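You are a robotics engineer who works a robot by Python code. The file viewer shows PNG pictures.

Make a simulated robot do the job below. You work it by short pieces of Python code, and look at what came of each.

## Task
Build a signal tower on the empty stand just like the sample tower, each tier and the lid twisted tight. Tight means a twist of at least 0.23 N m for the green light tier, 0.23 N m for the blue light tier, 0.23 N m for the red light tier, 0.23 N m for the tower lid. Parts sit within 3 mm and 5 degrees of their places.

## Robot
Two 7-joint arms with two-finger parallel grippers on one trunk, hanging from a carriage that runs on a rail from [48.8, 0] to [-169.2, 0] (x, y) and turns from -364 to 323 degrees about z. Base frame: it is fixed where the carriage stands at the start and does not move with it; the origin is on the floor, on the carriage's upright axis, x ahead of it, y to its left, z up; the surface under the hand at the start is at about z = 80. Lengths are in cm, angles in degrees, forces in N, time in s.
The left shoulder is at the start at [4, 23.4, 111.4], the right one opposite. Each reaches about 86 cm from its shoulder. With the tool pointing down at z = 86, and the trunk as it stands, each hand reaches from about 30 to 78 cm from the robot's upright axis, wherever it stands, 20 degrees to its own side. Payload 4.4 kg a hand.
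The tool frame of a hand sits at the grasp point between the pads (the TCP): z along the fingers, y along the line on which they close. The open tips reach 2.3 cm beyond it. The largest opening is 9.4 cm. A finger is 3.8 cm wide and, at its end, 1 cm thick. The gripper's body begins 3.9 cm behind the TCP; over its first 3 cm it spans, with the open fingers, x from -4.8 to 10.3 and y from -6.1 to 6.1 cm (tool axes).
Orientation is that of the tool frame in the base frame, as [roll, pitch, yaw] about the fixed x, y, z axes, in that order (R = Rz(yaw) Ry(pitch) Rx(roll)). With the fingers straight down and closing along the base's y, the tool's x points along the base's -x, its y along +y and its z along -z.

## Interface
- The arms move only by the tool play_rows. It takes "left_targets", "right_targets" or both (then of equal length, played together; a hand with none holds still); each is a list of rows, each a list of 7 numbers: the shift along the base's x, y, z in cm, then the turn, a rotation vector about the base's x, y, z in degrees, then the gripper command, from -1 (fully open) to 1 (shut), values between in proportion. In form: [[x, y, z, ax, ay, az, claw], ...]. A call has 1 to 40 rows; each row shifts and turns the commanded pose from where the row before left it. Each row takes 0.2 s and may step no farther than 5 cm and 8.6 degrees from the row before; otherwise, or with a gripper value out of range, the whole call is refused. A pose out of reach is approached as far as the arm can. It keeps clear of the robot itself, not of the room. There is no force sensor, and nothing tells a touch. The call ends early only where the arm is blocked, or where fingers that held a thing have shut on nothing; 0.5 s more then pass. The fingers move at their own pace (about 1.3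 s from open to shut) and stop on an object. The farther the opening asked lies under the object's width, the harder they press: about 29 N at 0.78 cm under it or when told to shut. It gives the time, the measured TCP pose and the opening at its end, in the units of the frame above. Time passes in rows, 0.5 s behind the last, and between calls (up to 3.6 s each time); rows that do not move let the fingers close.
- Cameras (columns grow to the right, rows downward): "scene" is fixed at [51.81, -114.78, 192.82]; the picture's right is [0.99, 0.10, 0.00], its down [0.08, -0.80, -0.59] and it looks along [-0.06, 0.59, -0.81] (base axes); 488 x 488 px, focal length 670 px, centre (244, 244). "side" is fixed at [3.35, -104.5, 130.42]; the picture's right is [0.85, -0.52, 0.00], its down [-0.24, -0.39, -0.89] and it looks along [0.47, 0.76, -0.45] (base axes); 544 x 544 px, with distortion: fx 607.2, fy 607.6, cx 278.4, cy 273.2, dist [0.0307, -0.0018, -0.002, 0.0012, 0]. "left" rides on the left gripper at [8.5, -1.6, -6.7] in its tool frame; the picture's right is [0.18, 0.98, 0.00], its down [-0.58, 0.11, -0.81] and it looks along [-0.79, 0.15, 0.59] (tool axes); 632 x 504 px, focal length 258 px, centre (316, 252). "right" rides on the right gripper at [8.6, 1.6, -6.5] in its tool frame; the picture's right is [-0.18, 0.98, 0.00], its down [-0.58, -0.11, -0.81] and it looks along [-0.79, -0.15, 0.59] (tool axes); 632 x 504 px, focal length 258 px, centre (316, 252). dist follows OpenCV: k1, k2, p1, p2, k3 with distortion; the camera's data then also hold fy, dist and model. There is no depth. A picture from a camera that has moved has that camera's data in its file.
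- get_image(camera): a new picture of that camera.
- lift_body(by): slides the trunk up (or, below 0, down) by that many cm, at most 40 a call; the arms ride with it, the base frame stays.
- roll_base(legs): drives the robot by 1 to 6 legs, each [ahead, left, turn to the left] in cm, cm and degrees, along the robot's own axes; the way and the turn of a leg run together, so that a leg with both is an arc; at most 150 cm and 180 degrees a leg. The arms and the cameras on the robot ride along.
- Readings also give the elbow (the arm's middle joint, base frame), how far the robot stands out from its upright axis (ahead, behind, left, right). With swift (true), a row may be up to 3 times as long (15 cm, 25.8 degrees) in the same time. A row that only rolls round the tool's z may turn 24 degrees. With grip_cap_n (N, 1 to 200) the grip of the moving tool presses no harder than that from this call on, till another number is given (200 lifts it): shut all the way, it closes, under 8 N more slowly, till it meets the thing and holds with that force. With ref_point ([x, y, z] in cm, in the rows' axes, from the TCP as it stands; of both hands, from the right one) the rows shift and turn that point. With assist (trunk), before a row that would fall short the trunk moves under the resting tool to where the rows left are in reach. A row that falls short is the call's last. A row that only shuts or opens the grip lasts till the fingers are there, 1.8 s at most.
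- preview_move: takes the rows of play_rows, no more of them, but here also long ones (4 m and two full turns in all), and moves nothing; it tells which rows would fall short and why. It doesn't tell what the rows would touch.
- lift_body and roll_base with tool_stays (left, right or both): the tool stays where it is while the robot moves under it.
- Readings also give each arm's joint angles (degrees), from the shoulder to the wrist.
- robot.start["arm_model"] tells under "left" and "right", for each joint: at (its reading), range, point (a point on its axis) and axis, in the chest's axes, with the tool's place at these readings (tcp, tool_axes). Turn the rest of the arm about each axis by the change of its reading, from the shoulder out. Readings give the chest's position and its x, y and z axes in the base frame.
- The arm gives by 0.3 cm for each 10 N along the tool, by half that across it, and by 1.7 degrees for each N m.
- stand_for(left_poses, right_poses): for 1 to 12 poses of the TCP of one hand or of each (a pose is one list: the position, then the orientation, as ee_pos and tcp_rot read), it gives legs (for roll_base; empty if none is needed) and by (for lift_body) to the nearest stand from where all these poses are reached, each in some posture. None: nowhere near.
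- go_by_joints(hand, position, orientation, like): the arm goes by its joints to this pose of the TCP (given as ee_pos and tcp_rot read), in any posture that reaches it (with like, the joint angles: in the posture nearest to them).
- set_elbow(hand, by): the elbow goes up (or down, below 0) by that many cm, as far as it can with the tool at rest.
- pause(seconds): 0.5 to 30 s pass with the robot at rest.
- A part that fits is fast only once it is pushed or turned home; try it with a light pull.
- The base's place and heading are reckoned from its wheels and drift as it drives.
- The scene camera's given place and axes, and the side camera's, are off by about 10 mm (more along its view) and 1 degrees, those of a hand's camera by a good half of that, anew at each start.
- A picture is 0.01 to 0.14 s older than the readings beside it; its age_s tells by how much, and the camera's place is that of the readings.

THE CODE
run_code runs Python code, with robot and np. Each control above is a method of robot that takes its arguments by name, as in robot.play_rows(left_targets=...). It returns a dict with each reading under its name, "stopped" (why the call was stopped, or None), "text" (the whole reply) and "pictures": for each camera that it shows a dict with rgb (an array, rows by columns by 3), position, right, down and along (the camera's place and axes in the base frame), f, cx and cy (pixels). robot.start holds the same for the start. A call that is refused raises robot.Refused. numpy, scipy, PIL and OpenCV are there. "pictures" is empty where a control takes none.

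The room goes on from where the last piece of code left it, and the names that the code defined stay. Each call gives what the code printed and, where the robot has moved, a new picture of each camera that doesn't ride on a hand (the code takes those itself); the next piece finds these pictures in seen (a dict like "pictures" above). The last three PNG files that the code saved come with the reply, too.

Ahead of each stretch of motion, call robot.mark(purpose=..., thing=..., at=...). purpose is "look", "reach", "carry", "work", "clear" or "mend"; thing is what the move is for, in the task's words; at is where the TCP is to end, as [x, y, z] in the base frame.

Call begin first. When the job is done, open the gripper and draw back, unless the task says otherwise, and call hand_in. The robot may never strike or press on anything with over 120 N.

Request:
begin()

```text
The code runs in /workdir/runs/start0.
t: 0.0
left_ee_pos: [51.67, -2.36, 120.32]
left_tcp_rot: [180.0, 0.0, 180.0]
left_grip_width: 9.39
left_joint angles: [105.6, 6.5, -70.3, 73.9, -80.0, 114.4, -107.7]
left_elbow: [40.01, 24.75, 122.36]
right_ee_pos: [35.48, -46.32, 112.59]
right_tcp_rot: [-179.9, 0.1, -179.9]
right_grip_width: 9.39
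right_joint angles: [6.8, 109.0, 9.0, 116.2, 114.1, -95.4, 27.6]
right_elbow: [5.69, -58.62, 124.44]
trunk travel left (down, up): [-25.1, 51.9]
robot x, y, heading: [-0.15, 0.11, -0.1]
stands out: [56.6, 9.4, 32.5, 66.6]
chest position: [0.01, -0.11, 111.51]
chest axes: [[1.0, 0.0, 0.0], [0.0, 1.0, 0.0], [0.0, 0.0, 1.0]]
at 0 s; pictures: scene, side
```

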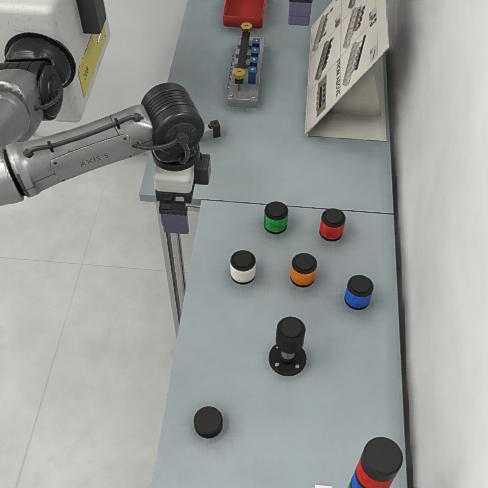

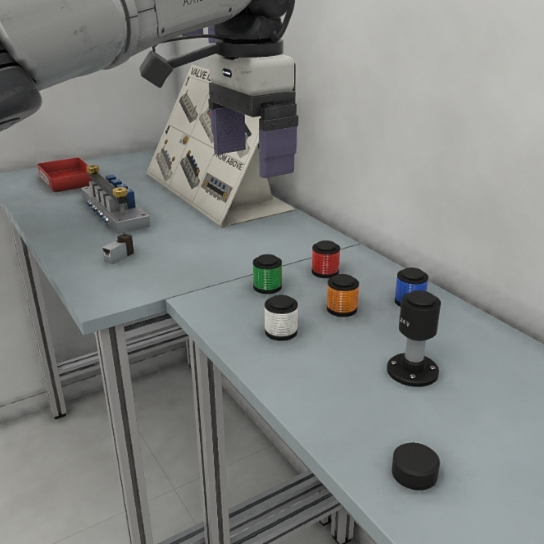

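```python
import json, cv2
from PIL import Image
print({k:v for k,v in robot.start.items() if k not in ('pictures',)})
pics={}
for c in ['scene','side','left','right']:
    r=robot.get_image(camera=c)
    p=r['pictures'][c]; pics[c]=p
    print(c,{k:v for k,v in p.items() if k!='rgb'})
def save(p,name,s=2,box=None):
    im=Image.fromarray(np.asarray(p['rgb']).astype(np.uint8))
    if box: im=im.crop(box)
    im=im.resize((int(im.width*s),int(im.height*s)),Image.LANCZOS); im.save(name)
save(pics['scene'],'scene.png',2);save(pics['left'],'left.png',2);save(pics['right'],'right.png',2)
```

```text
{'stopped': None, 'text': 't: 0.0\nleft_ee_pos: [51.67, -2.36, 120.32]\nleft_tcp_rot: [180.0, 0.0, 180.0]\nleft_grip_width: 9.39\nleft_joint angles: [105.6, 6.5, -70.3, 73.9, -80.0, 114.4, -107.7]\nleft_elbow: [40.01, 24.75, 122.36]\nright_ee_pos: [35.48, -46.32, 112.59]\nright_tcp_rot: [-179.9, 0.1, -179.9]\nright_grip_width: 9.39\nright_joint angles: [6.8, 109.0, 9.0, 116.2, 114.1, -95.4, 27.6]\nright_elbow: [5.69, -58.62, 124.44]\ntrunk travel left (down, up): [-25.1, 51.9]\nrobot x, y, heading: [-0.15, 0.11, -0.1]\nstands out: [56.6, 9.4, 32.5, 66.6]\nchest position: [0.01, -0.11, 111.51]\nchest axes: [[1.0, 0.0, 0.0], [0.0, 1.0, 0.0], [0.0, 0.0, 1.0]]', 't': 0.0, 'left_ee_pos': [51.67, -2.36, 120.32], 'left_tcp_rot': [180.0, 0.0, 180.0], 'left_grip_width': 9.39, 'left_joint angles': [105.6, 6.5, -70.3, 73.9, -80.0, 114.4, -107.7], 'left_elbow': [40.01, 24.75, 122.36], 'right_ee_pos': [35.48, -46.32, 112.59], 'right_tcp_rot': [-179.9, 0.1, -179.9], 'right_grip_width': 9.39, 'right_joint angles': [6.8, 109.0, 9.0, 116.2, 114.1, -95.4, 27.6], 'right_elbow': [5.69, -58.62, 124.44], 'trunk travel left (down, up)': [-25.1, 51.9], 'robot x, y, heading': [-0.15, 0.11, -0.1], 'stands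 out': [56.6, 9.4, 32.5, 66.6], 'chest position': [0.01, -0.11, 111.51], 'chest axes': [[1.0, 0.0, 0.0], [0.0, 1.0, 0.0], [0.0, 0.0, 1.0]], 'arm_model': {'left': {'at': [105.6, 6.51, -70.33, 73.88, -79.95, 114.41, -107.74], 'range': [[-66.0, 170.0], [-23.0, 147.0], [-147.0, 147.0], [2.0, 144.0], [-164.0, 164.0], [-115.0, 115.0], [-172.0, 172.0]], 'point': [[4.0, 16.14, 0.0], [4.0, 23.44, 0.0], [14.75, 24.71, 3.0], [39.88, 24.76, 11.11], [45.63, 16.88, 15.92], [51.77, -2.32, 25.06], [51.77, -2.32, 19.56]], 'axis': [[0.0, -1.0, 0.0], [-0.269, 0.0, 0.9631], [-0.9569, -0.1134, -0.2673], [0.2901, -0.3344, -0.8967], [-0.2775, 0.8673, -0.4132], [0.9525, 0.3047, -0.0001], [0.0001, 0.0, 1.0]], 'slides': [False, False, False, False, False, False, False], 'tcp': [51.77, -2.32, 8.86], 'tool_axes': [[-1.0, 0.0, 0.0001], [0.0, 1.0, 0.0], [-0.0001, 0.0, -1.0]]}, 'right': {'at': [6.81, 109.05, 9.02, 116.2, 114.12, -95.43, 27.64], 'range': [[-66.0, 170.0], [-23.0, 147.0], [-147.0, 147.0], [2.0, 144.0], [-164.0, 164.0], [-115.0, 115.0], [-172.0, 172.0]], 'point': [[4.0, -16.14, 0.0], [4.0, -23.43, 0.0], [3.57, -34.05, 3.64], [5.56, -58.67, 12.96], [15.96, -56.43, 15.22], [35.47, -46.17, 17.3], [35.46, -46.18, 11.8]], 'axis': [[0.0, -1.0, 0.0], [-0.9929, 0.0, -0.1186], [-0.0387, -0.9452, 0.3241], [-0.2665, 0.3223, 0.9083], [0.8812, 0.4633, 0.0941], [0.4653, -0.8851, 0.0007], [-0.0001, -0.0009, -1.0]], 'slides': [False, False, False, False, False, False, False], 'tcp': [35.46, -46.19, 1.1], 'tool_axes': [[-1.0, -0.0017, 0.0001], [-0.0017, 1.0, -0.0009], [-0.0001, -0.0009, -1.0]]}}}
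scene {'position': array([  51.81, -114.78,  192.82]), 'right': array([0.9945, 0.1045, 0.    ]), 'down': array([ 0.0845, -0.8037, -0.589 ]), 'along': array([-0.0616,  0.5857, -0.8082]), 'f': 670.4, 'cx': 244.0, 'cy': 244.0, 'age_s': 0.038}
side {'position': array([   3.35, -104.5 ,  130.42]), 'right': array([ 0.8513, -0.5246,  0.    ]), 'down': array([-0.2382, -0.3866, -0.891 ]), 'along': array([ 0.4674,  0.7585, -0.4541]), 'f': 607.2, 'cx': 278.4, 'cy': 273.2, 'fy': 607.6, 'dist': array([ 0.0307, -0.0018, -0.002 ,  0.0012,  0.    ]), 'model': 'radial', 'age_s': 0.025}
left {'position': array([ 43.26,  -3.8 , 126.93]), 'right': array([-1.829e-01,  9.831e-01, -9.000e-04]), 'down': array([0.5812, 0.1089, 0.8064]), 'along': array([ 0.793 ,  0.147 , -0.5913]), 'f': 257.7, 'cx': 316.0, 'cy': 252.0, 'age_s': 0.034}
right {'position': array([ 26.75, -44.43, 118.95]), 'right': array([ 0.1824,  0.9832, -0.0012]), 'down': array([ 0.5808, -0.1068,  0.807 ]), 'along': array([ 0.7934, -0.1479, -0.5905]), 'f': 257.7, 'cx': 316.0, 'cy': 252.0, 'age_s': 0.044}
at 0 s; pictures: scene.png, left.png, right.png
```

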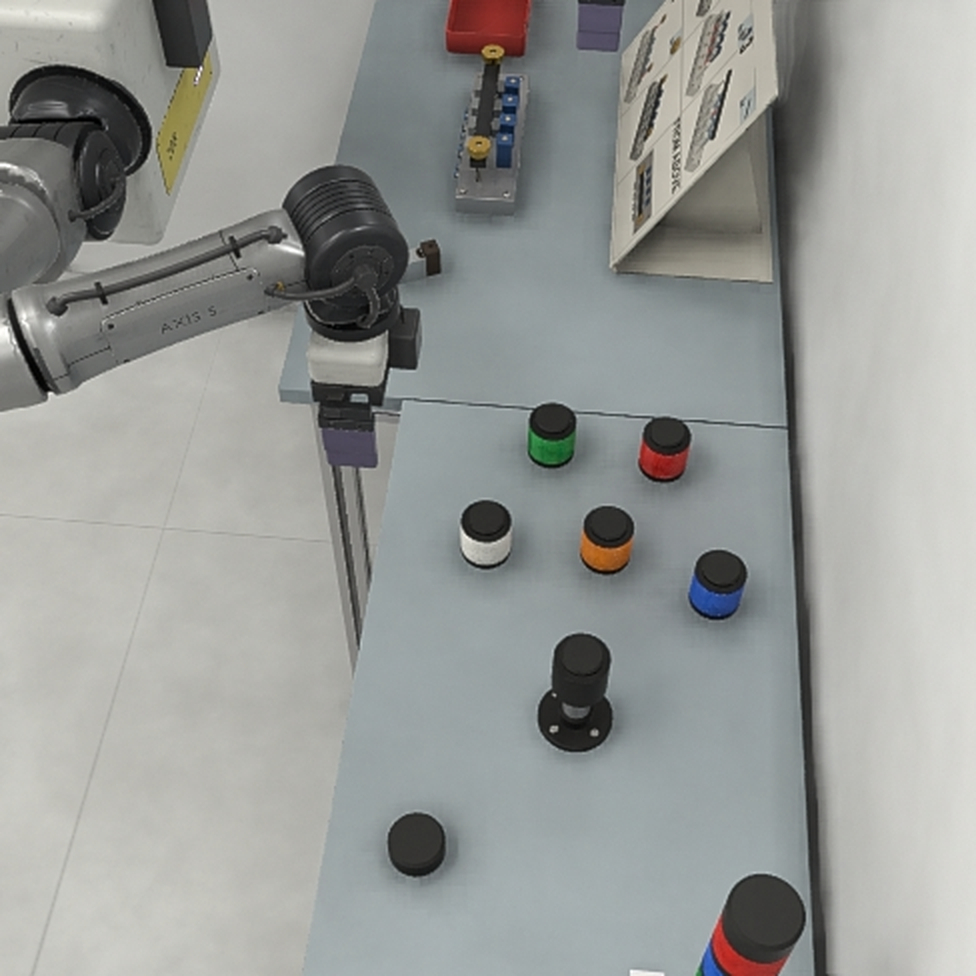

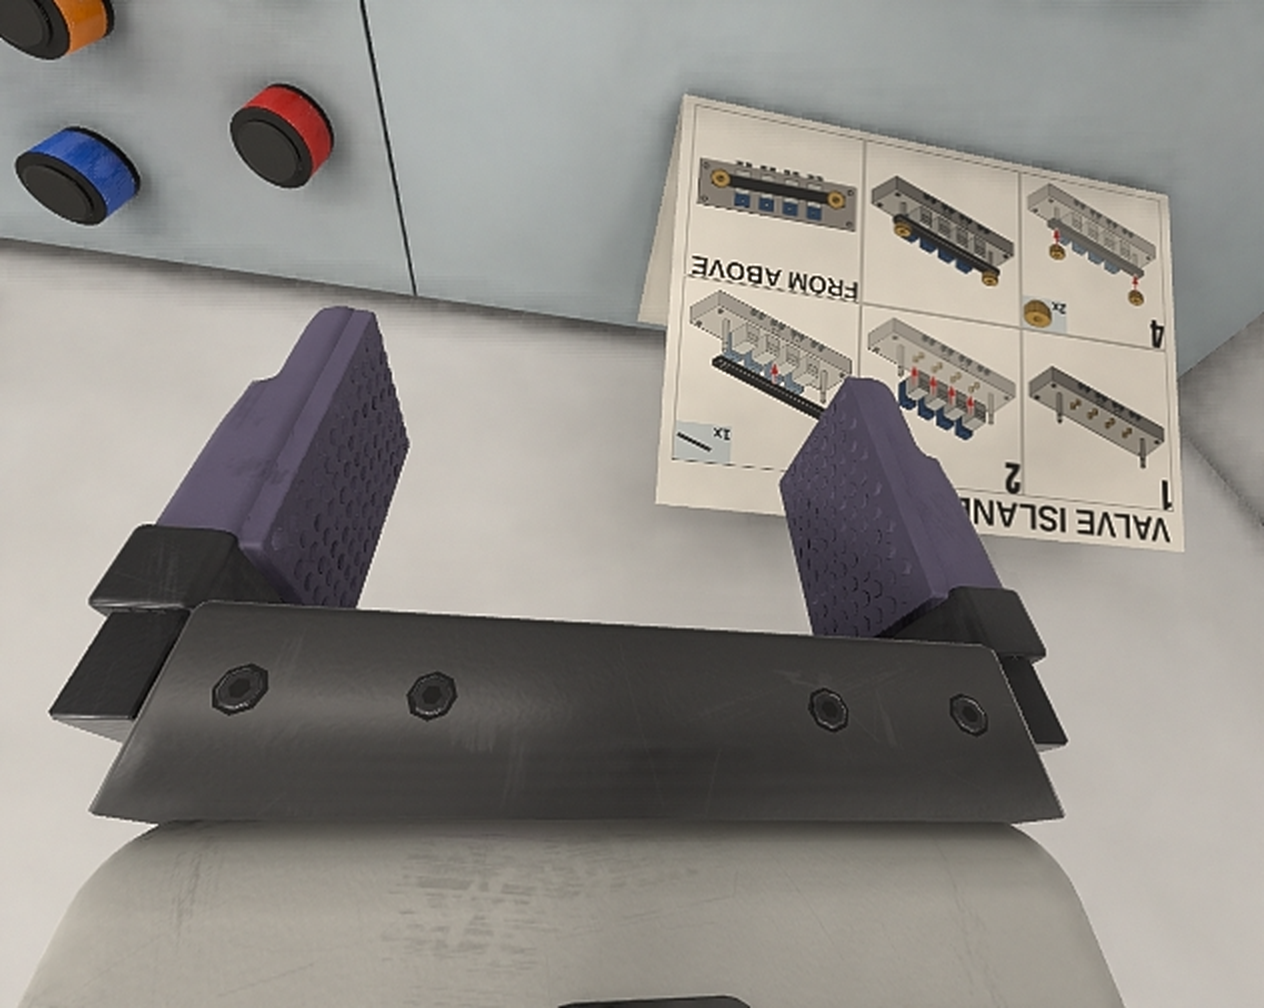

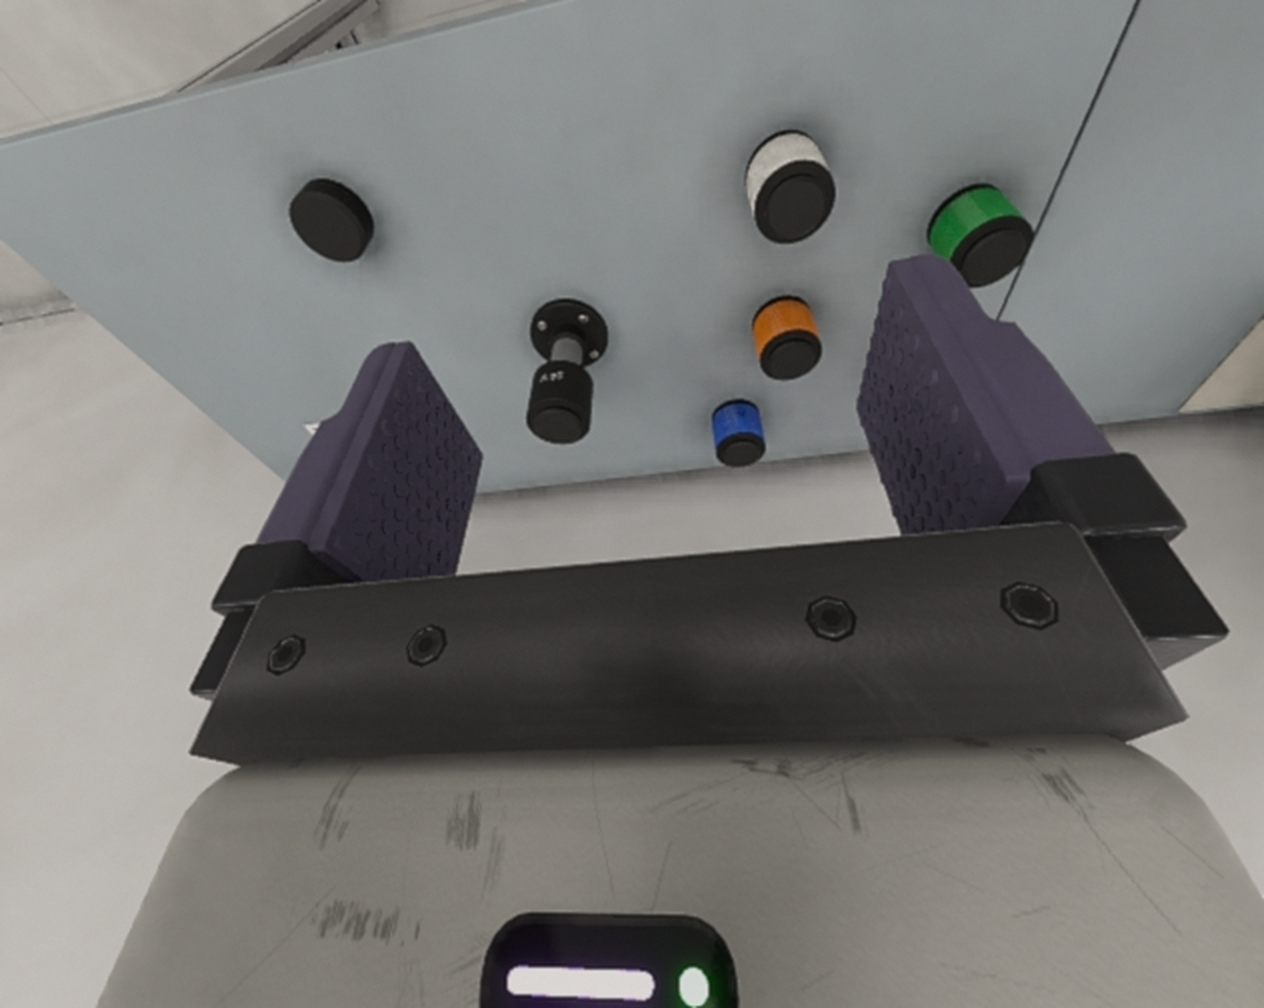

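```python
save(pics['scene'],'a.png',5,(190,180,420,400));save(pics['side'],'b.png',5,(235,225,455,400));save(pics['scene'],'c.png',6,(180,390,420,488))
```

```text
at 0 s; pictures: a.png, b.png, c.png
```

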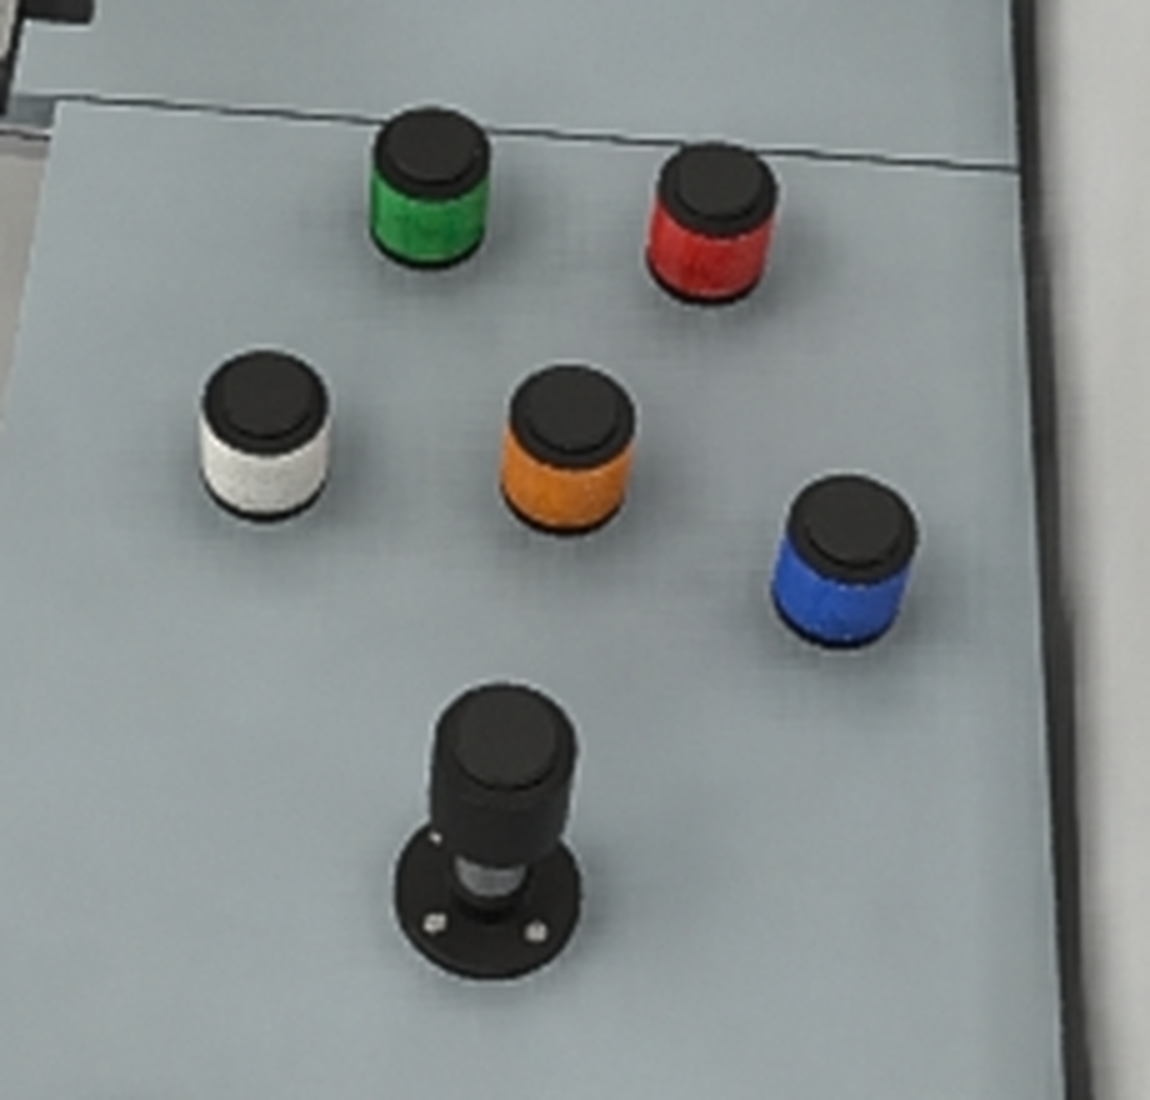

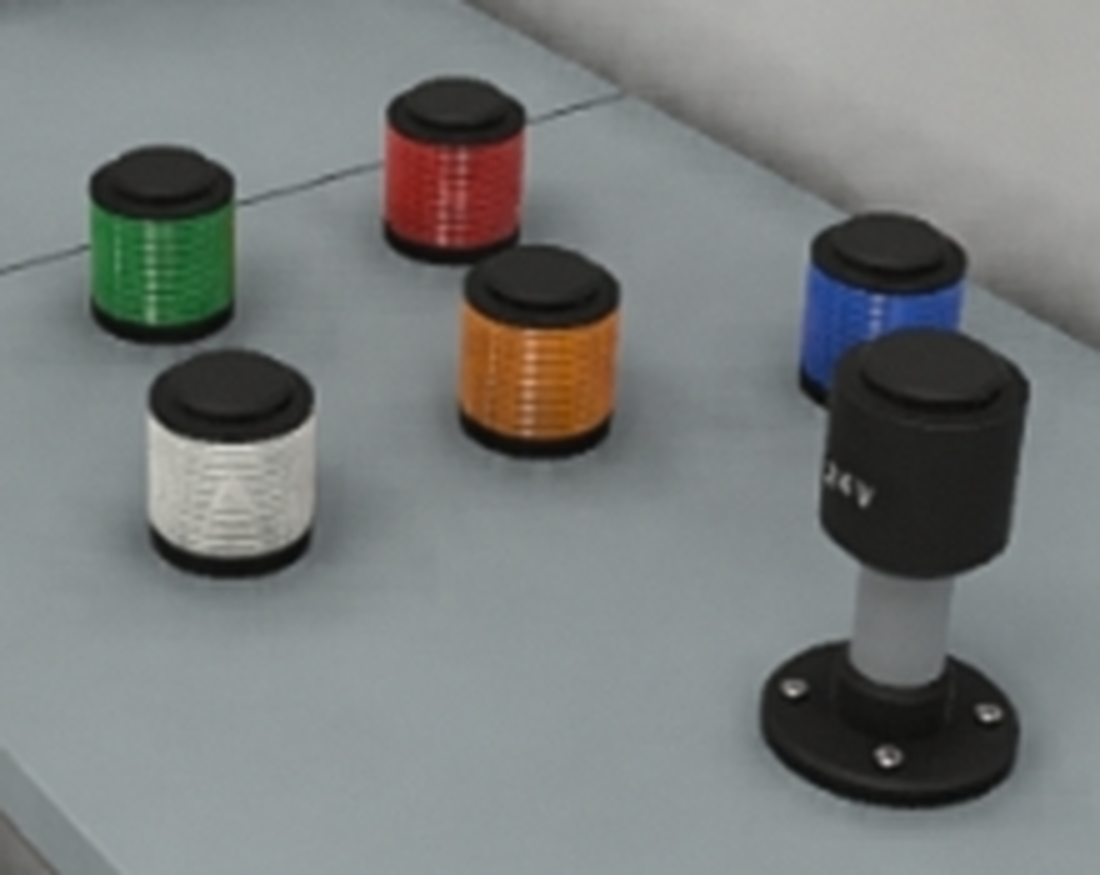

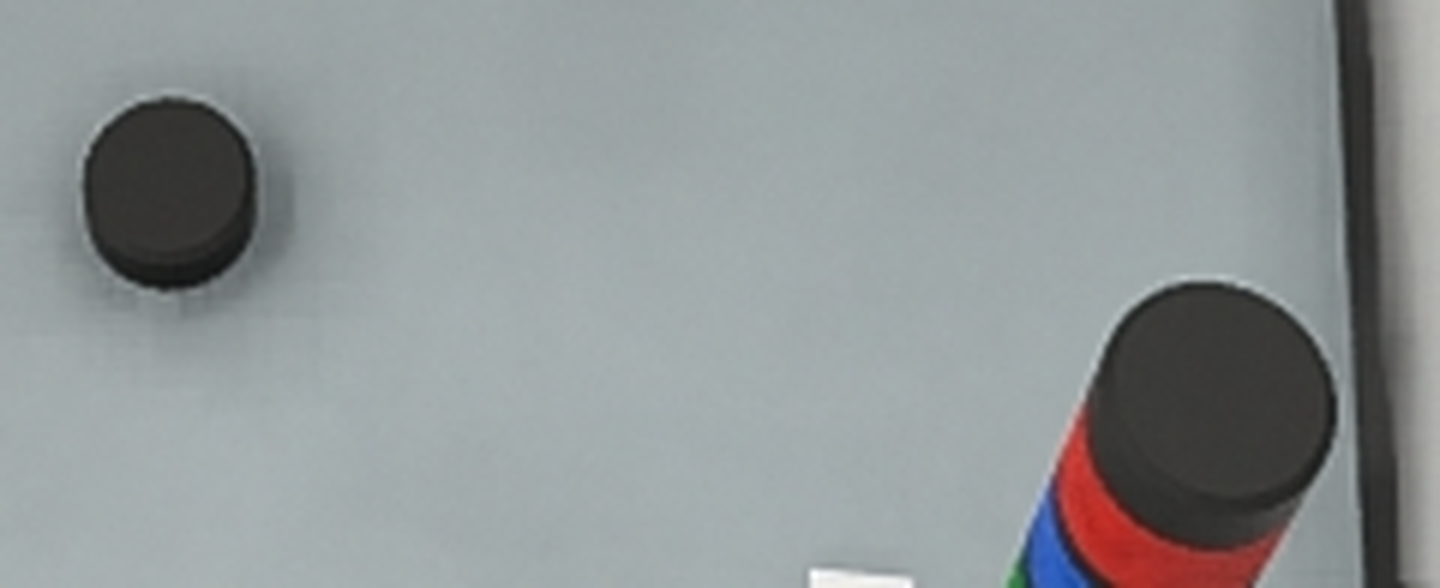

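```python
def saveg(p,name,s=2,box=None,g=0.6):
    a=np.asarray(p['rgb']).astype(float)/255
    im=Image.fromarray((a**g*255).astype(np.uint8))
    if box: im=im.crop(box)
    im=im.resize((int(im.width*s),int(im.height*s)),Image.BICUBIC); im.save(name)
def avg(c,n=6):
    ps=[robot.get_image(camera=c)['pictures'][c] for i in range(n)]
    p=dict(ps[-1]); p['rgb']=np.mean([np.asarray(q['rgb']).astype(float) for q in ps],0); return p
P0={c:avg(c) for c in ['scene','side','left','right']}
saveg(P0['right'],'a.png',5,(250,50,530,250));saveg(P0['left'],'b.png',6,(0,0,200,130));saveg(P0['right'],'c.png',8,(125,70,215,150))
```

```text
at 0 s; pictures: a.png, b.png, c.png
```

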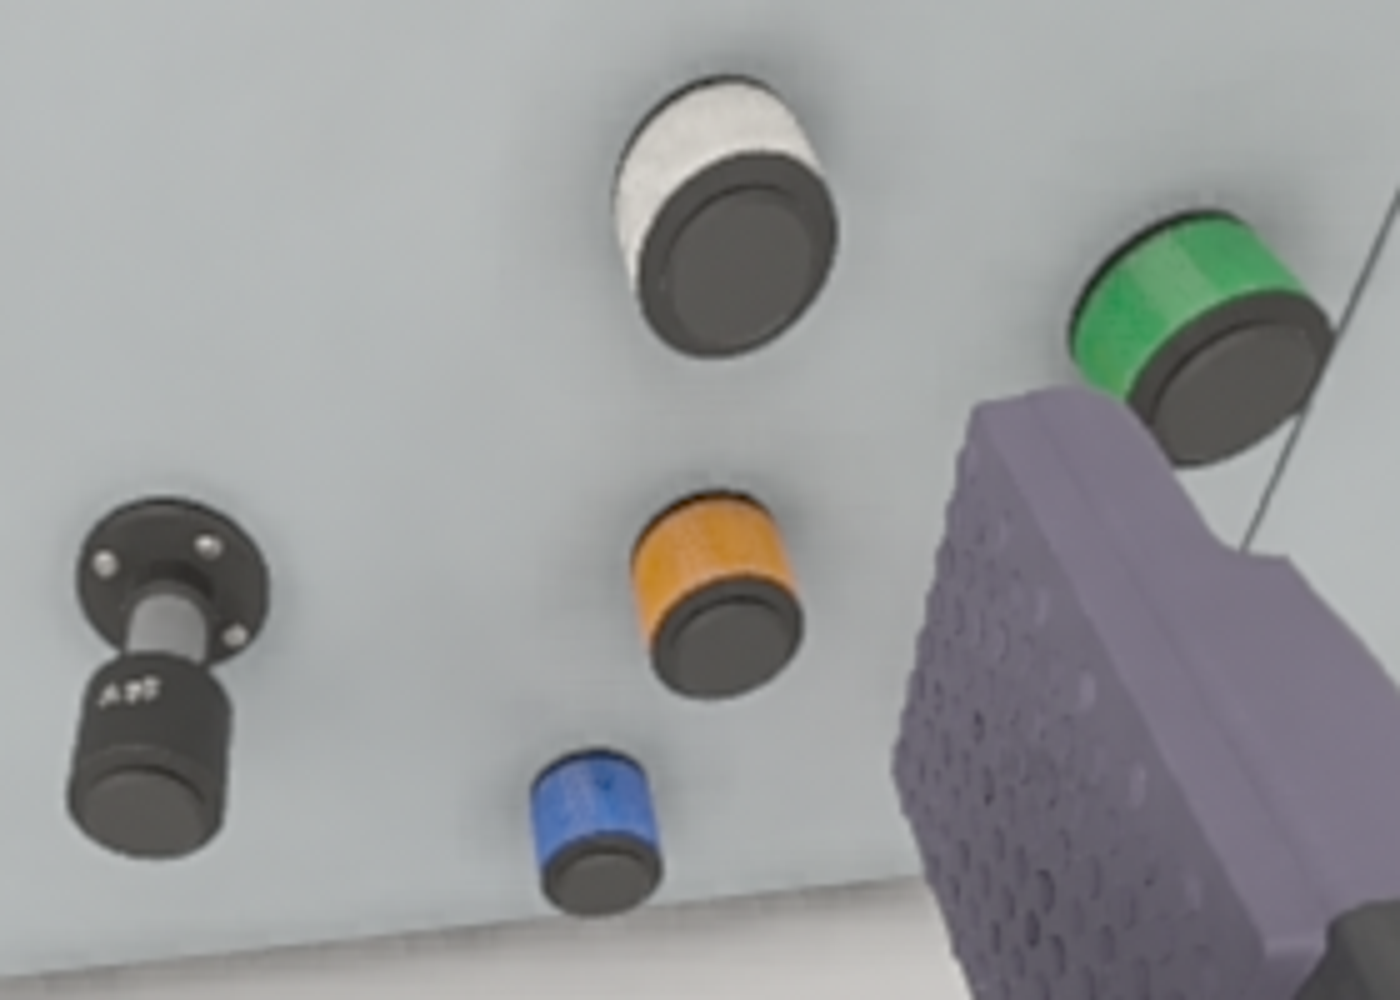

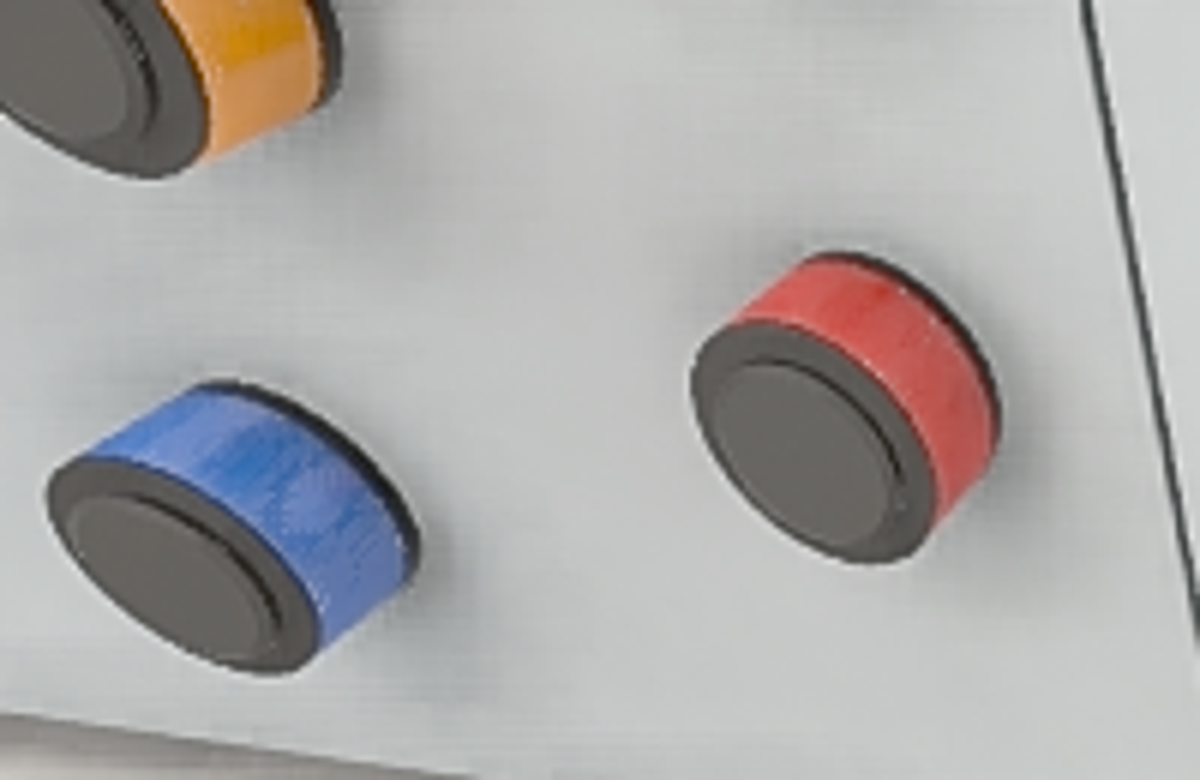

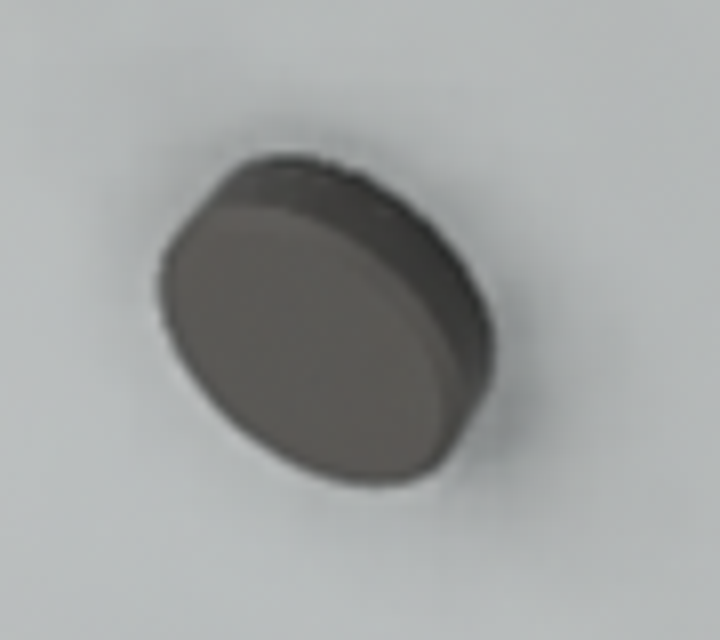

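```python
from scipy.optimize import least_squares
from scipy.spatial.transform import Rotation as Rot
def camRt(p,d=None):
    R=np.array([p['right'],p['down'],p['along']],float).T
    U,_,Vt=np.linalg.svd(R);R=U@Vt
    t=np.array(p['position'],float)
    if d is not None:
        t=t+R@d[:3]; R=R@Rot.from_rotvec(np.radians(d[3:6])).as_matrix()
    return R,t
def proj(p,X,d=None):
    R,t=camRt(p,d); Y=(np.atleast_2d(X)-t)@R
    x=Y[:,0]/Y[:,2];y=Y[:,1]/Y[:,2]
    if 'dist' in p:
        k1,k2,p1,p2,k3=p['dist'];r2=x*x+y*y;g=1+k1*r2+k2*r2**2+k3*r2**3
        x,y=x*g+2*p1*x*y+p2*(r2+2*x*x), y*g+p1*(r2+2*y*y)+2*p2*x*y
    return np.stack([p['f']*x+p['cx'],p.get('fy',p['f'])*y+p['cy']],1)
def ray(p,uv,d=None):
    R,t=camRt(p,d)
    x=(uv[0]-p['cx'])/p['f'];y=(uv[1]-p['cy'])/p.get('fy',p['f'])
    if 'dist' in p:
        x,y=cv2.undistortPoints(np.array([[[x,y]]],float),np.eye(3),np.array(p['dist'])).ravel()
    v=R@np.array([x,y,1]);return t,v/np.linalg.norm(v)
def onz(p,uv,z,d=None):
    t,v=ray(p,uv,d);return t+v*(z-t[2])/v[2]
def tri(rs):
    A=sum(np.eye(3)-np.outer(v,v) for t,v in rs);b=sum((np.eye(3)-np.outer(v,v))@t for t,v in rs)
    return np.linalg.solve(A,b)
def cr(o,s,d): return {k:(o[0]+v[0]/s,o[1]+v[1]/s) for k,v in d.items()}
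obs={'scene':{**cr((190,180),5,dict(green=(432,146),red=(717,181),white=(265,394),orange=(573,408),blue=(853,520),stand=(505,735),s1=(434,922),s2=(537,932),s0=(435,835))),'lid':(208,419.5)},
'side':{**cr((235,225),5,dict(green=(162,170),red=(456,100),white=(231,379),orange=(542,272),blue=(889,238),stand=(932,364),s0=(793,688),s1=(887,756),s2=(988,713))),'lid':(416,459)},
'right':{**cr((250,50),5,dict(white=(740,265),green=(1243,390),orange=(727,648),blue=(603,881),stand=(144,812),s1=(105,562),s0=(208,545))),**cr((125,70),8,dict(lid=(305,352)))},
'left':cr((0,0),6,dict(red=(806,455),blue=(170,577)))}
names=list(obs['scene'])
X0={n:tri([ray(P0[c],obs[c][n]) for c in obs if n in obs[c]]) for n in names}
for n in names: print(n,X0[n].round(2))
cams=list(obs)
sig={'scene':[1,1,1.5,1,1,1],'side':[1,1,1.5,1,1,1],'left':[.5]*3+[.6]*3,'right':[.5]*3+[.6]*3}
def res(x):
    r=[]
    for i,c in enumerate(cams):
        d=x[6*i:6*i+6];r+=list(d/np.array(sig[c])/0.7)
        for j,n in enumerate(names):
            if n in obs[c]: r+=list((proj(P0[c],x[24+3*j:27+3*j],d)[0]-obs[c][n])/0.5)
    return np.array(r)
s=least_squares(res,np.r_[np.zeros(24),np.concatenate([X0[n] for n in names])])
print(s.cost); D={c:s.x[6*i:6*i+6] for i,c in enumerate(cams)}
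for c in D: print(c,D[c].round(2))
X1={n:s.x[24+3*j:27+3*j] for j,n in enumerate(names)}
for n in names: print(n,X1[n].round(2))
```

```text
green [ 49.26 -25.39  85.53]
red [ 61.6  -26.64  85.65]
white [ 43.9  -38.34  85.08]
orange [ 55.98 -37.75  84.96]
blue [ 67.05 -42.06  85.31]
stand [ 54.3  -56.21  90.8 ]
s1 [ 52.45 -58.08  80.14]
s2 [ 55.45 -59.96  82.59]
s0 [ 52.28 -54.44  80.23]
lid [ 41.34 -70.46  81.22]
13.080197022478758
scene [ 0.11  0.03  0.7   0.97  0.16 -0.05]
side [-0.7   0.17 -0.4  -0.15 -0.01  0.22]
right [-0.29  0.58  0.15 -0.67 -0.23 -0.39]
left [ 0.32 -0.35  0.02  0.31  0.25  0.55]
green [ 49.63 -24.44  85.55]
red [ 61.35 -25.27  85.64]
white [ 44.02 -37.86  85.55]
orange [ 56.01 -37.37  85.6 ]
blue [ 66.92 -41.43  85.56]
stand [ 54.18 -55.81  91.62]
s1 [ 52.33 -57.68  81.08]
s2 [ 56.08 -57.61  80.97]
s0 [ 52.2  -54.06  81.14]
lid [ 41.31 -69.93  82.13]
at 0 s; pictures: none, as the robot has not moved
```

```python
from scipy.spatial import ConvexHull
from scipy.ndimage import map_coordinates, gaussian_filter
from PIL import ImageDraw
TH=np.linspace(0,2*np.pi,120,endpoint=False)
def circ(c,r,z): return np.stack([c[0]+r*np.cos(TH),c[1]+r*np.sin(TH),np.full_like(TH,z)],1)
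G=dict(zt=80.1,r=2.5,h=5.0,rb=1.85,hb=0.5,rl=2.6,hl=2.0,rs=2.6,zs=91.1,zs0=86.2,rf=3.7,hf=0.6)
for n in ['green','red','white','orange','blue','stand','lid']: G[n+'x'],G[n+'y']=X1[n][:2]
def shape(n,g):
    if n=='foot':
        c=(g['standx'],g['standy']);return np.vstack([circ(c,g['rf'],g['zt']),circ(c,g['rf'],g['zt']+g['hf'])])
    if n.endswith('_top'):
        m=n[:-4];c=(g[m+'x'],g[m+'y']);return circ(c,g['r'],g['zt']+g['h'])
    c=(g[n+'x'],g[n+'y'])
    if n=='lid': return np.vstack([circ(c,g['rl'],g['zt']),circ(c,g['rl'],g['zt']+g['hl']-0.2),circ(c,g['rl']-0.2,g['zt']+g['hl'])])
    if n=='stand': return np.vstack([circ(c,g['rs'],g['zs0']),circ(c,g['rs'],g['zs']-0.1),circ(c,g['rs']-0.1,g['zs']),circ(c,g['rb'],g['zs']+g['hb'])])
    return np.vstack([circ(c,g['r'],g['zt']),circ(c,g['r'],g['zt']+g['h']),circ(c,g['rb'],g['zt']+g['h']+g['hb'])])
def hull(uv):
    return uv[ConvexHull(uv).vertices]
def samp(H,step=1.5):
    E=np.roll(H,-1,0)-H;L=np.linalg.norm(E,axis=1);cs=np.r_[0,np.cumsum(L)]
    s=np.arange(0,cs[-1],step);i=np.searchsorted(cs,s,side='right')-1
    pts=H[i]+E[i]*((s-cs[i])/L[i])[:,None];n=np.stack([E[i,1],-E[i,0]],1)/L[i][:,None]
    return pts,n
def edges(p,H,w=2.5,step=1.5,thr=12,bg=True):
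    im=np.asarray(p['rgb'],float);pts,n=samp(H,step);o=np.arange(-w-1,w+1.01,0.25)
    Q=pts[:,None]+n[:,None]*o[None,:,None]
    V=np.stack([map_coordinates(im[...,k],[Q[...,1]-.5,Q[...,0]-.5],order=3,mode='nearest') for k in range(3)],-1)
    gr=np.linalg.norm(V[:,4:]-V[:,:-4],axis=2);oo=o[2:-2]
    out=[]
    for i in range(len(pts)):
        k=np.argmax(gr[i])
        if k<2 or k>len(oo)-3 or gr[i,k]<thr: continue
        ww=np.clip(gr[i]-0.5*gr[i,k],0,None)*(abs(oo-oo[k])<1.3);e=(ww*oo).sum()/ww.sum()
        q=pts[i]+n[i]*e
        if not(4<q[0]<im.shape[1]-4 and 4<q[1]<im.shape[0]-4): continue
        if bg:
            b=q+n[i]*3;col=im[int(b[1]),int(b[0])]
            if col.mean()<65 or np.ptp(col)>0.2*col.mean() or col[1]<min(col[0],col[2])-1: continue
        out.append(np.r_[q,n[i]])
    return np.array(out).reshape(-1,4)
def sdist(uv,E):
    H=hull(uv);Ed=np.roll(H,-1,0)-H;L=np.linalg.norm(Ed,axis=1);n=np.stack([Ed[:,1],-Ed[:,0]],1)/L[:,None]
    return (E[:,:2]@n.T-(H*n).sum(1)).max(1)
def overlay(p,curves,name,s=4,box=None,pts=None,g=0.7):
    a=np.clip(np.asarray(p['rgb']).astype(float)/255,0,1)
    im=Image.fromarray((a**g*255).astype(np.uint8));box=box or (0,0,im.width,im.height)
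    im=im.crop(box);im=im.resize((int(im.width*s),int(im.height*s)),Image.BICUBIC);dr=ImageDraw.Draw(im)
    for c in curves:
        q=(np.array(c)-box[:2])*s;dr.line([tuple(v) for v in np.vstack([q,q[:1]])],fill=(255,255,0))
    if pts is not None:
        for v in (np.array(pts)[:,:2]-box[:2])*s: dr.ellipse([v[0]-1.5,v[1]-1.5,v[0]+1.5,v[1]+1.5],fill=(255,0,255))
    im.save(name)
allo=['green','red','white','orange','blue','stand','lid','foot']
views=[dict(cam='scene',p=P0['scene'],o=allo),dict(cam='side',p=P0['side'],o=allo),dict(cam='right',p=P0['right'],o=[o for o in allo if o!='red']),dict(cam='left',p=P0['left'],o=['red','blue','orange'])]
extra=[]
def fit(views,G,D,free,it=2,w=2.5):
    for _ in range(it):
        for v in views: v['E']={n:edges(v['p'],hull(proj(v['p'],shape(n,G),D[v['cam']])),w=w) for n in v['o']}
        def un(x):
            g=dict(G);g.update(zip(free,x[24:]));return g,{c:x[6*i:6*i+6] for i,c in enumerate(cams)}
        def res(x):
            g,d=un(x);r=[d[c]/np.array(sig[c])/0.7 for c in cams];sh={}
            for v in views:
                for n,E in v['E'].items():
                    if len(E):
                        if n not in sh: sh[n]=shape(n,g)
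                        e=sdist(proj(v['p'],sh[n],d[v['cam']]),E); r.append(e/np.sqrt(1+abs(e)/0.5)/0.8)
            for f in extra: r.append(f(g,d))
            return np.concatenate(r)
        s=least_squares(res,np.r_[np.concatenate([D[c] for c in cams]),[G[k] for k in free]],diff_step=None,max_nfev=15)
        G,D=un(s.x)
    sd=np.sqrt(np.diag(np.linalg.pinv(s.jac.T@s.jac)))
    for v in views: print(v['cam'],{n:(len(E),round(float(np.median(abs(sdist(proj(v['p'],shape(n,G),D[v['cam']]),E)))),2)) for n,E in v['E'].items() if len(E)})
    for i,c in enumerate(cams): print(c,D[c].round(2),sd[6*i:6*i+6].round(2))
    print({k:(round(float(G[k]),2),round(float(e),2)) for k,e in zip(free,sd[24:])})
    return G,D
free=[k for k in G if k not in('rb',)]
G,D=fit(views,G,D,free,it=3)
def show(v,name,s,box): overlay(v['p'],[hull(proj(v['p'],shape(n,G),D[v['cam']])) for n in v['o']],name,s,box,np.vstack(list(v['E'].values())))
show(views[0],'a.png',4,(180,190,400,450));show(views[1],'b.png',4,(235,225,455,500));show(views[2],'c.png',3,(130,50,530,250))
```

```text
scene {'green': (64, 0.09), 'red': (63, 0.12), 'white': (65, 0.36), 'orange': (64, 0.11), 'blue': (68, 0.1), 'stand': (59, 0.1), 'lid': (65, 0.07), 'foot': (60, 0.09)}
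side {'green': (78, 0.14), 'red': (68, 0.14), 'white': (78, 0.23), 'orange': (75, 0.11), 'blue': (60, 0.1), 'stand': (78, 0.21), 'lid': (103, 0.1), 'foot': (79, 0.14)}
right {'green': (87, 0.12), 'white': (104, 0.46), 'orange': (79, 0.11), 'blue': (67, 0.12), 'stand': (78, 0.17), 'lid': (87, 0.16), 'foot': (68, 0.13)}
left {'red': (106, 0.1), 'blue': (111, 0.1), 'orange': (47, 0.16)}
scene [-0.12 -0.26  0.91  0.76  0.33 -0.04] [0.42 0.38 0.7  0.14 0.16 0.19]
side [-0.73  0.03 -0.47 -0.29  0.12  0.18] [0.35 0.32 0.51 0.09 0.2  0.13]
right [-0.54  0.78  0.22 -0.32  0.03 -0.56] [0.25 0.25 0.24 0.15 0.2  0.14]
left [ 0.53 -0.51  0.1  -0.09  0.01  0.72] [0.3  0.27 0.27 0.2  0.23 0.18]
{'zt': (79.96, 0.38), 'r': (2.46, 0.02), 'h': (4.89, 0.04), 'hb': (0.54, 0.04), 'rl': (2.47, 0.02), 'hl': (2.29, 0.05), 'rs': (2.47, 0.02), 'zs': (91.14, 0.33), 'zs0': (86.68, 0.35), 'rf': (3.47, 0.03), 'hf': (0.57, 0.05), 'greenx': (49.79, 0.28), 'greeny': (-24.56, 0.27), 'redx': (61.65, 0.31), 'redy': (-25.24, 0.27), 'whitex': (44.23, 0.25), 'whitey': (-37.91, 0.25), 'orangex': (56.25, 0.29), 'orangey': (-37.37, 0.26), 'bluex': (67.17, 0.33), 'bluey': (-41.49, 0.28), 'standx': (54.34, 0.28), 'standy': (-55.96, 0.28), 'lidx': (41.49, 0.26), 'lidy': (-70.04, 0.32)}
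at 0 s; pictures: a.png, b.png, c.png
```

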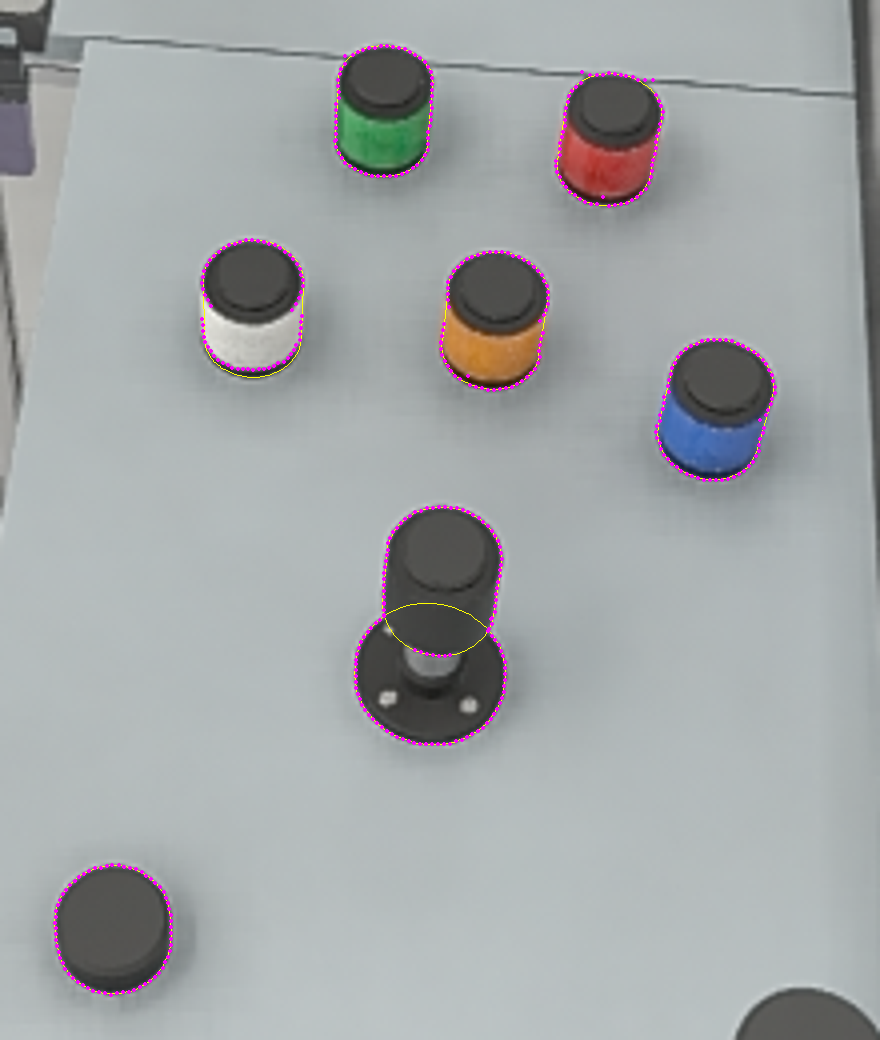

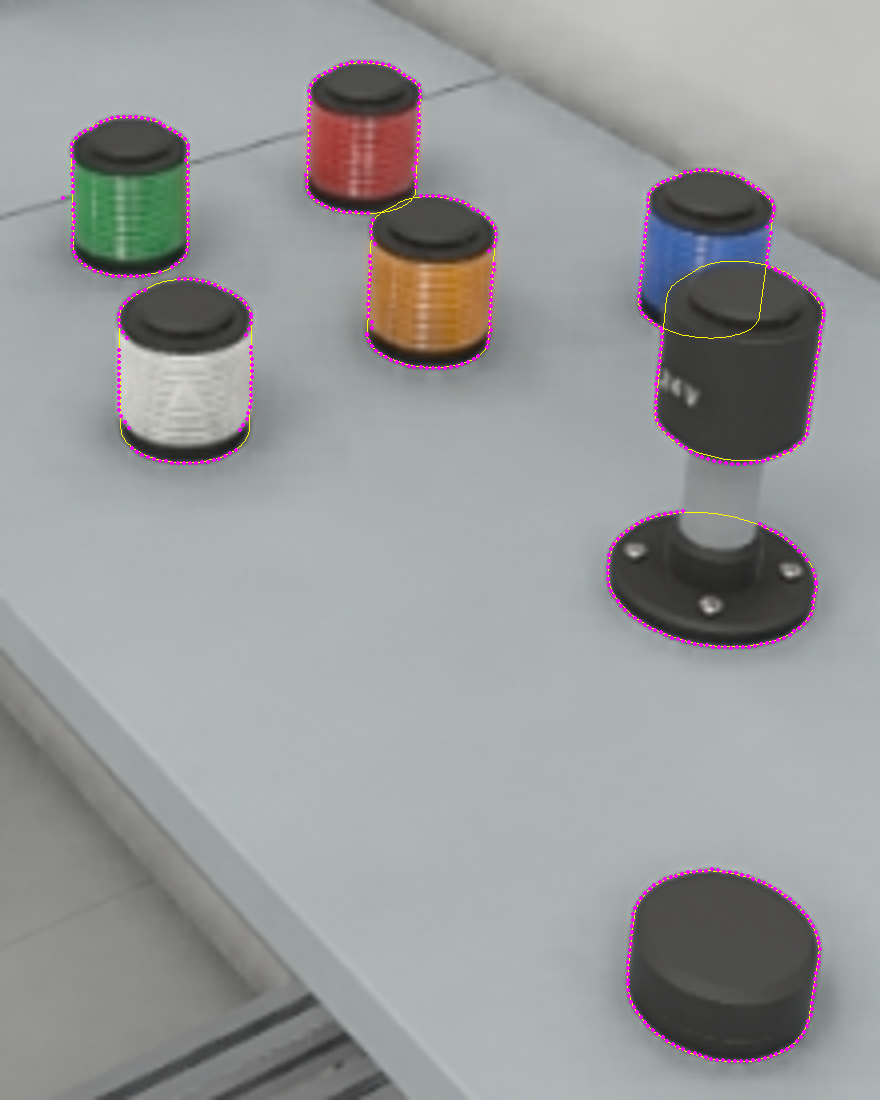

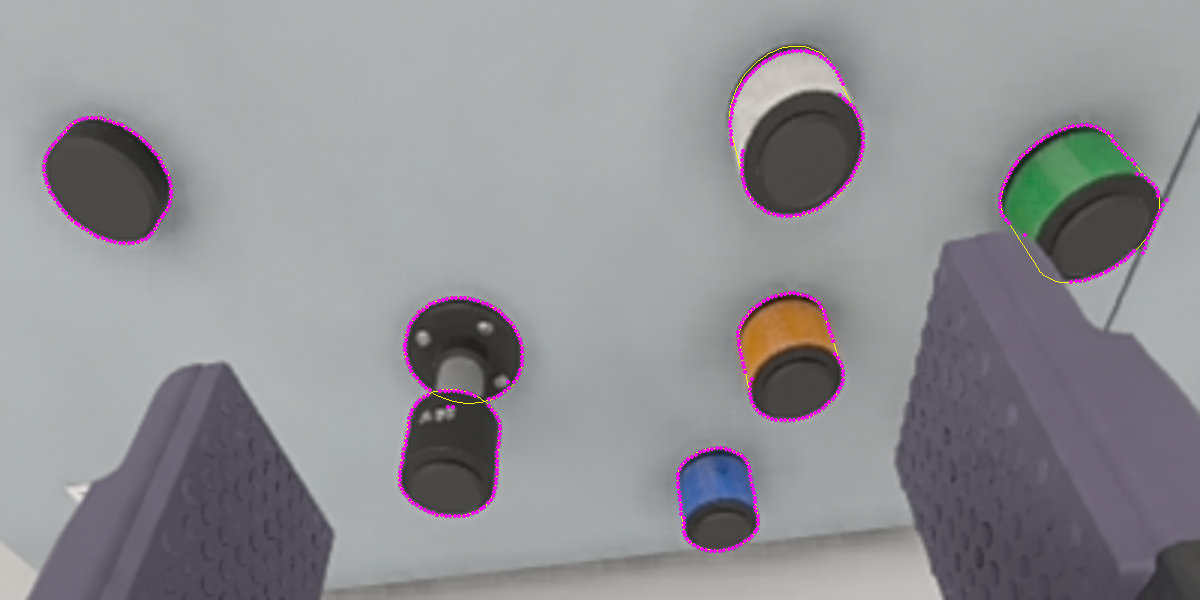

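```python
for uv in [(393.5,214),(400,360),(406,470),(412,470),(306,135),(386,140)]: print(uv,onz(P0['scene'],uv,80,D['scene']).round(1))
for z in [103.5,108.5,113.5]:
    c=onz(P0['scene'],(180+1218/6,390+390/6),z,D['scene']);print(z,c.round(1))
cur=[]
c=onz(P0['scene'],(180+1219/6,390+389/6),108.4,D['scene'])
for z in [108.2,106.1,101.1,96.1]: cur.append(proj(P0['scene'],circ(c,2.48,z),D['scene']))
overlay(P0['scene'],cur,'a.png',10,(330,420,420,488))
R0=Rot.from_euler('xyz',[180,0,180],degrees=True)
def Rpsi(psi): return Rot.from_euler('z',psi,degrees=True)*R0
cmd=dict(p=np.array([35.47,-46.27,112.6]),psi=0.0,g=-1.0)
def mkrows(ctrl,psi,g=None,v=3.6,wmax=7.5,n=None,start=None,psi_span=(0,1)):
    st=start or cmd
    P=np.array([st['p']]+[np.array(c,float) for c in ctrl]);u=np.linspace(0,1,400)
    from math import comb
    k=len(P)-1;B=sum(comb(k,i)*(u**i*(1-u)**(k-i))[:,None]*P[i] for i in range(k+1))
    s=np.r_[0,np.cumsum(np.linalg.norm(np.diff(B,axis=0),axis=1))];L=s[-1];dp=psi-st['psi']
    def prof(n):
        t=(np.arange(n)+.5)/n;a=0.25;w=np.minimum(1,np.minimum(t,1-t)/a);w=np.sin(w*np.pi/2);return np.r_[0,np.cumsum(w)]/w.sum()
    a,b=psi_span
    if n is None: n=max(2,int(np.ceil(1.23*max(L/v,abs(dp)/wmax/(b-a)))))
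    f=prof(n);Q=np.stack([np.interp(f*L,s,B[:,i]) for i in range(3)],1) if L>1e-6 else np.tile(P[0],(n+1,1))
    A=np.clip((f-a)/(b-a),0,1)*dp
    g=st['g'] if g is None else g
    rows=[[*map(float,Q[i+1]-Q[i]),0.,0.,float(A[i+1]-A[i]),float(g)] for i in range(n)]
    return rows,dict(p=P[-1].copy(),psi=psi,g=g)
def prev(seq):
    p=cmd['p'];a=cmd['psi'];rows=[]
    for q,b in seq:
        q=np.array(q,float);rows.append([*map(float,q-p),0,0,float(b-a),-1]);p=q;a=b
    print(robot.preview_move(right_targets=rows)['text'])
prev([((49.8,-24.6,95),45),((49.8,-24.6,83.6),45),((49.8,-24.6,97),45),((54.3,-56,97),134),((54.3,-56,94.8),134),((54.3,-56,94.8),0),((54.3,-56,94.8),-150),((54.3,-56,102),-150),((67.2,-41.5,95),0),((67.2,-41.5,83.6),0),((67.2,-41.5,102),0),((54.3,-56,100),134),((54.3,-56,112),0),((41.5,-70,82.7),0)])
```

```text
(393.5, 214) [ 75.  -18.8  80. ]
(400, 360) [ 75.1 -54.   80. ]
(406, 470) [ 75.4 -74.5  80. ]
(412, 470) [ 76.4 -74.3  80. ]
(306, 135) [55.   3.5 80. ]
(386, 140) [74.   3.9 80. ]
103.5 [ 67.4 -81.  103.5]
108.5 [ 66.5 -82.9 108.5]
113.5 [ 65.6 -84.8 113.5]
right hand would fall short: row 9, 10, 11 (row 9: joint 1, 2 at its end (1 is at the shoulder); short by 2.1 cm and 14.0 degrees; another posture of the arm reaches the last pose; with assist the robot looks for a place from which the rows are in reach)
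at 0 s; pictures: scene, side, a.png
```

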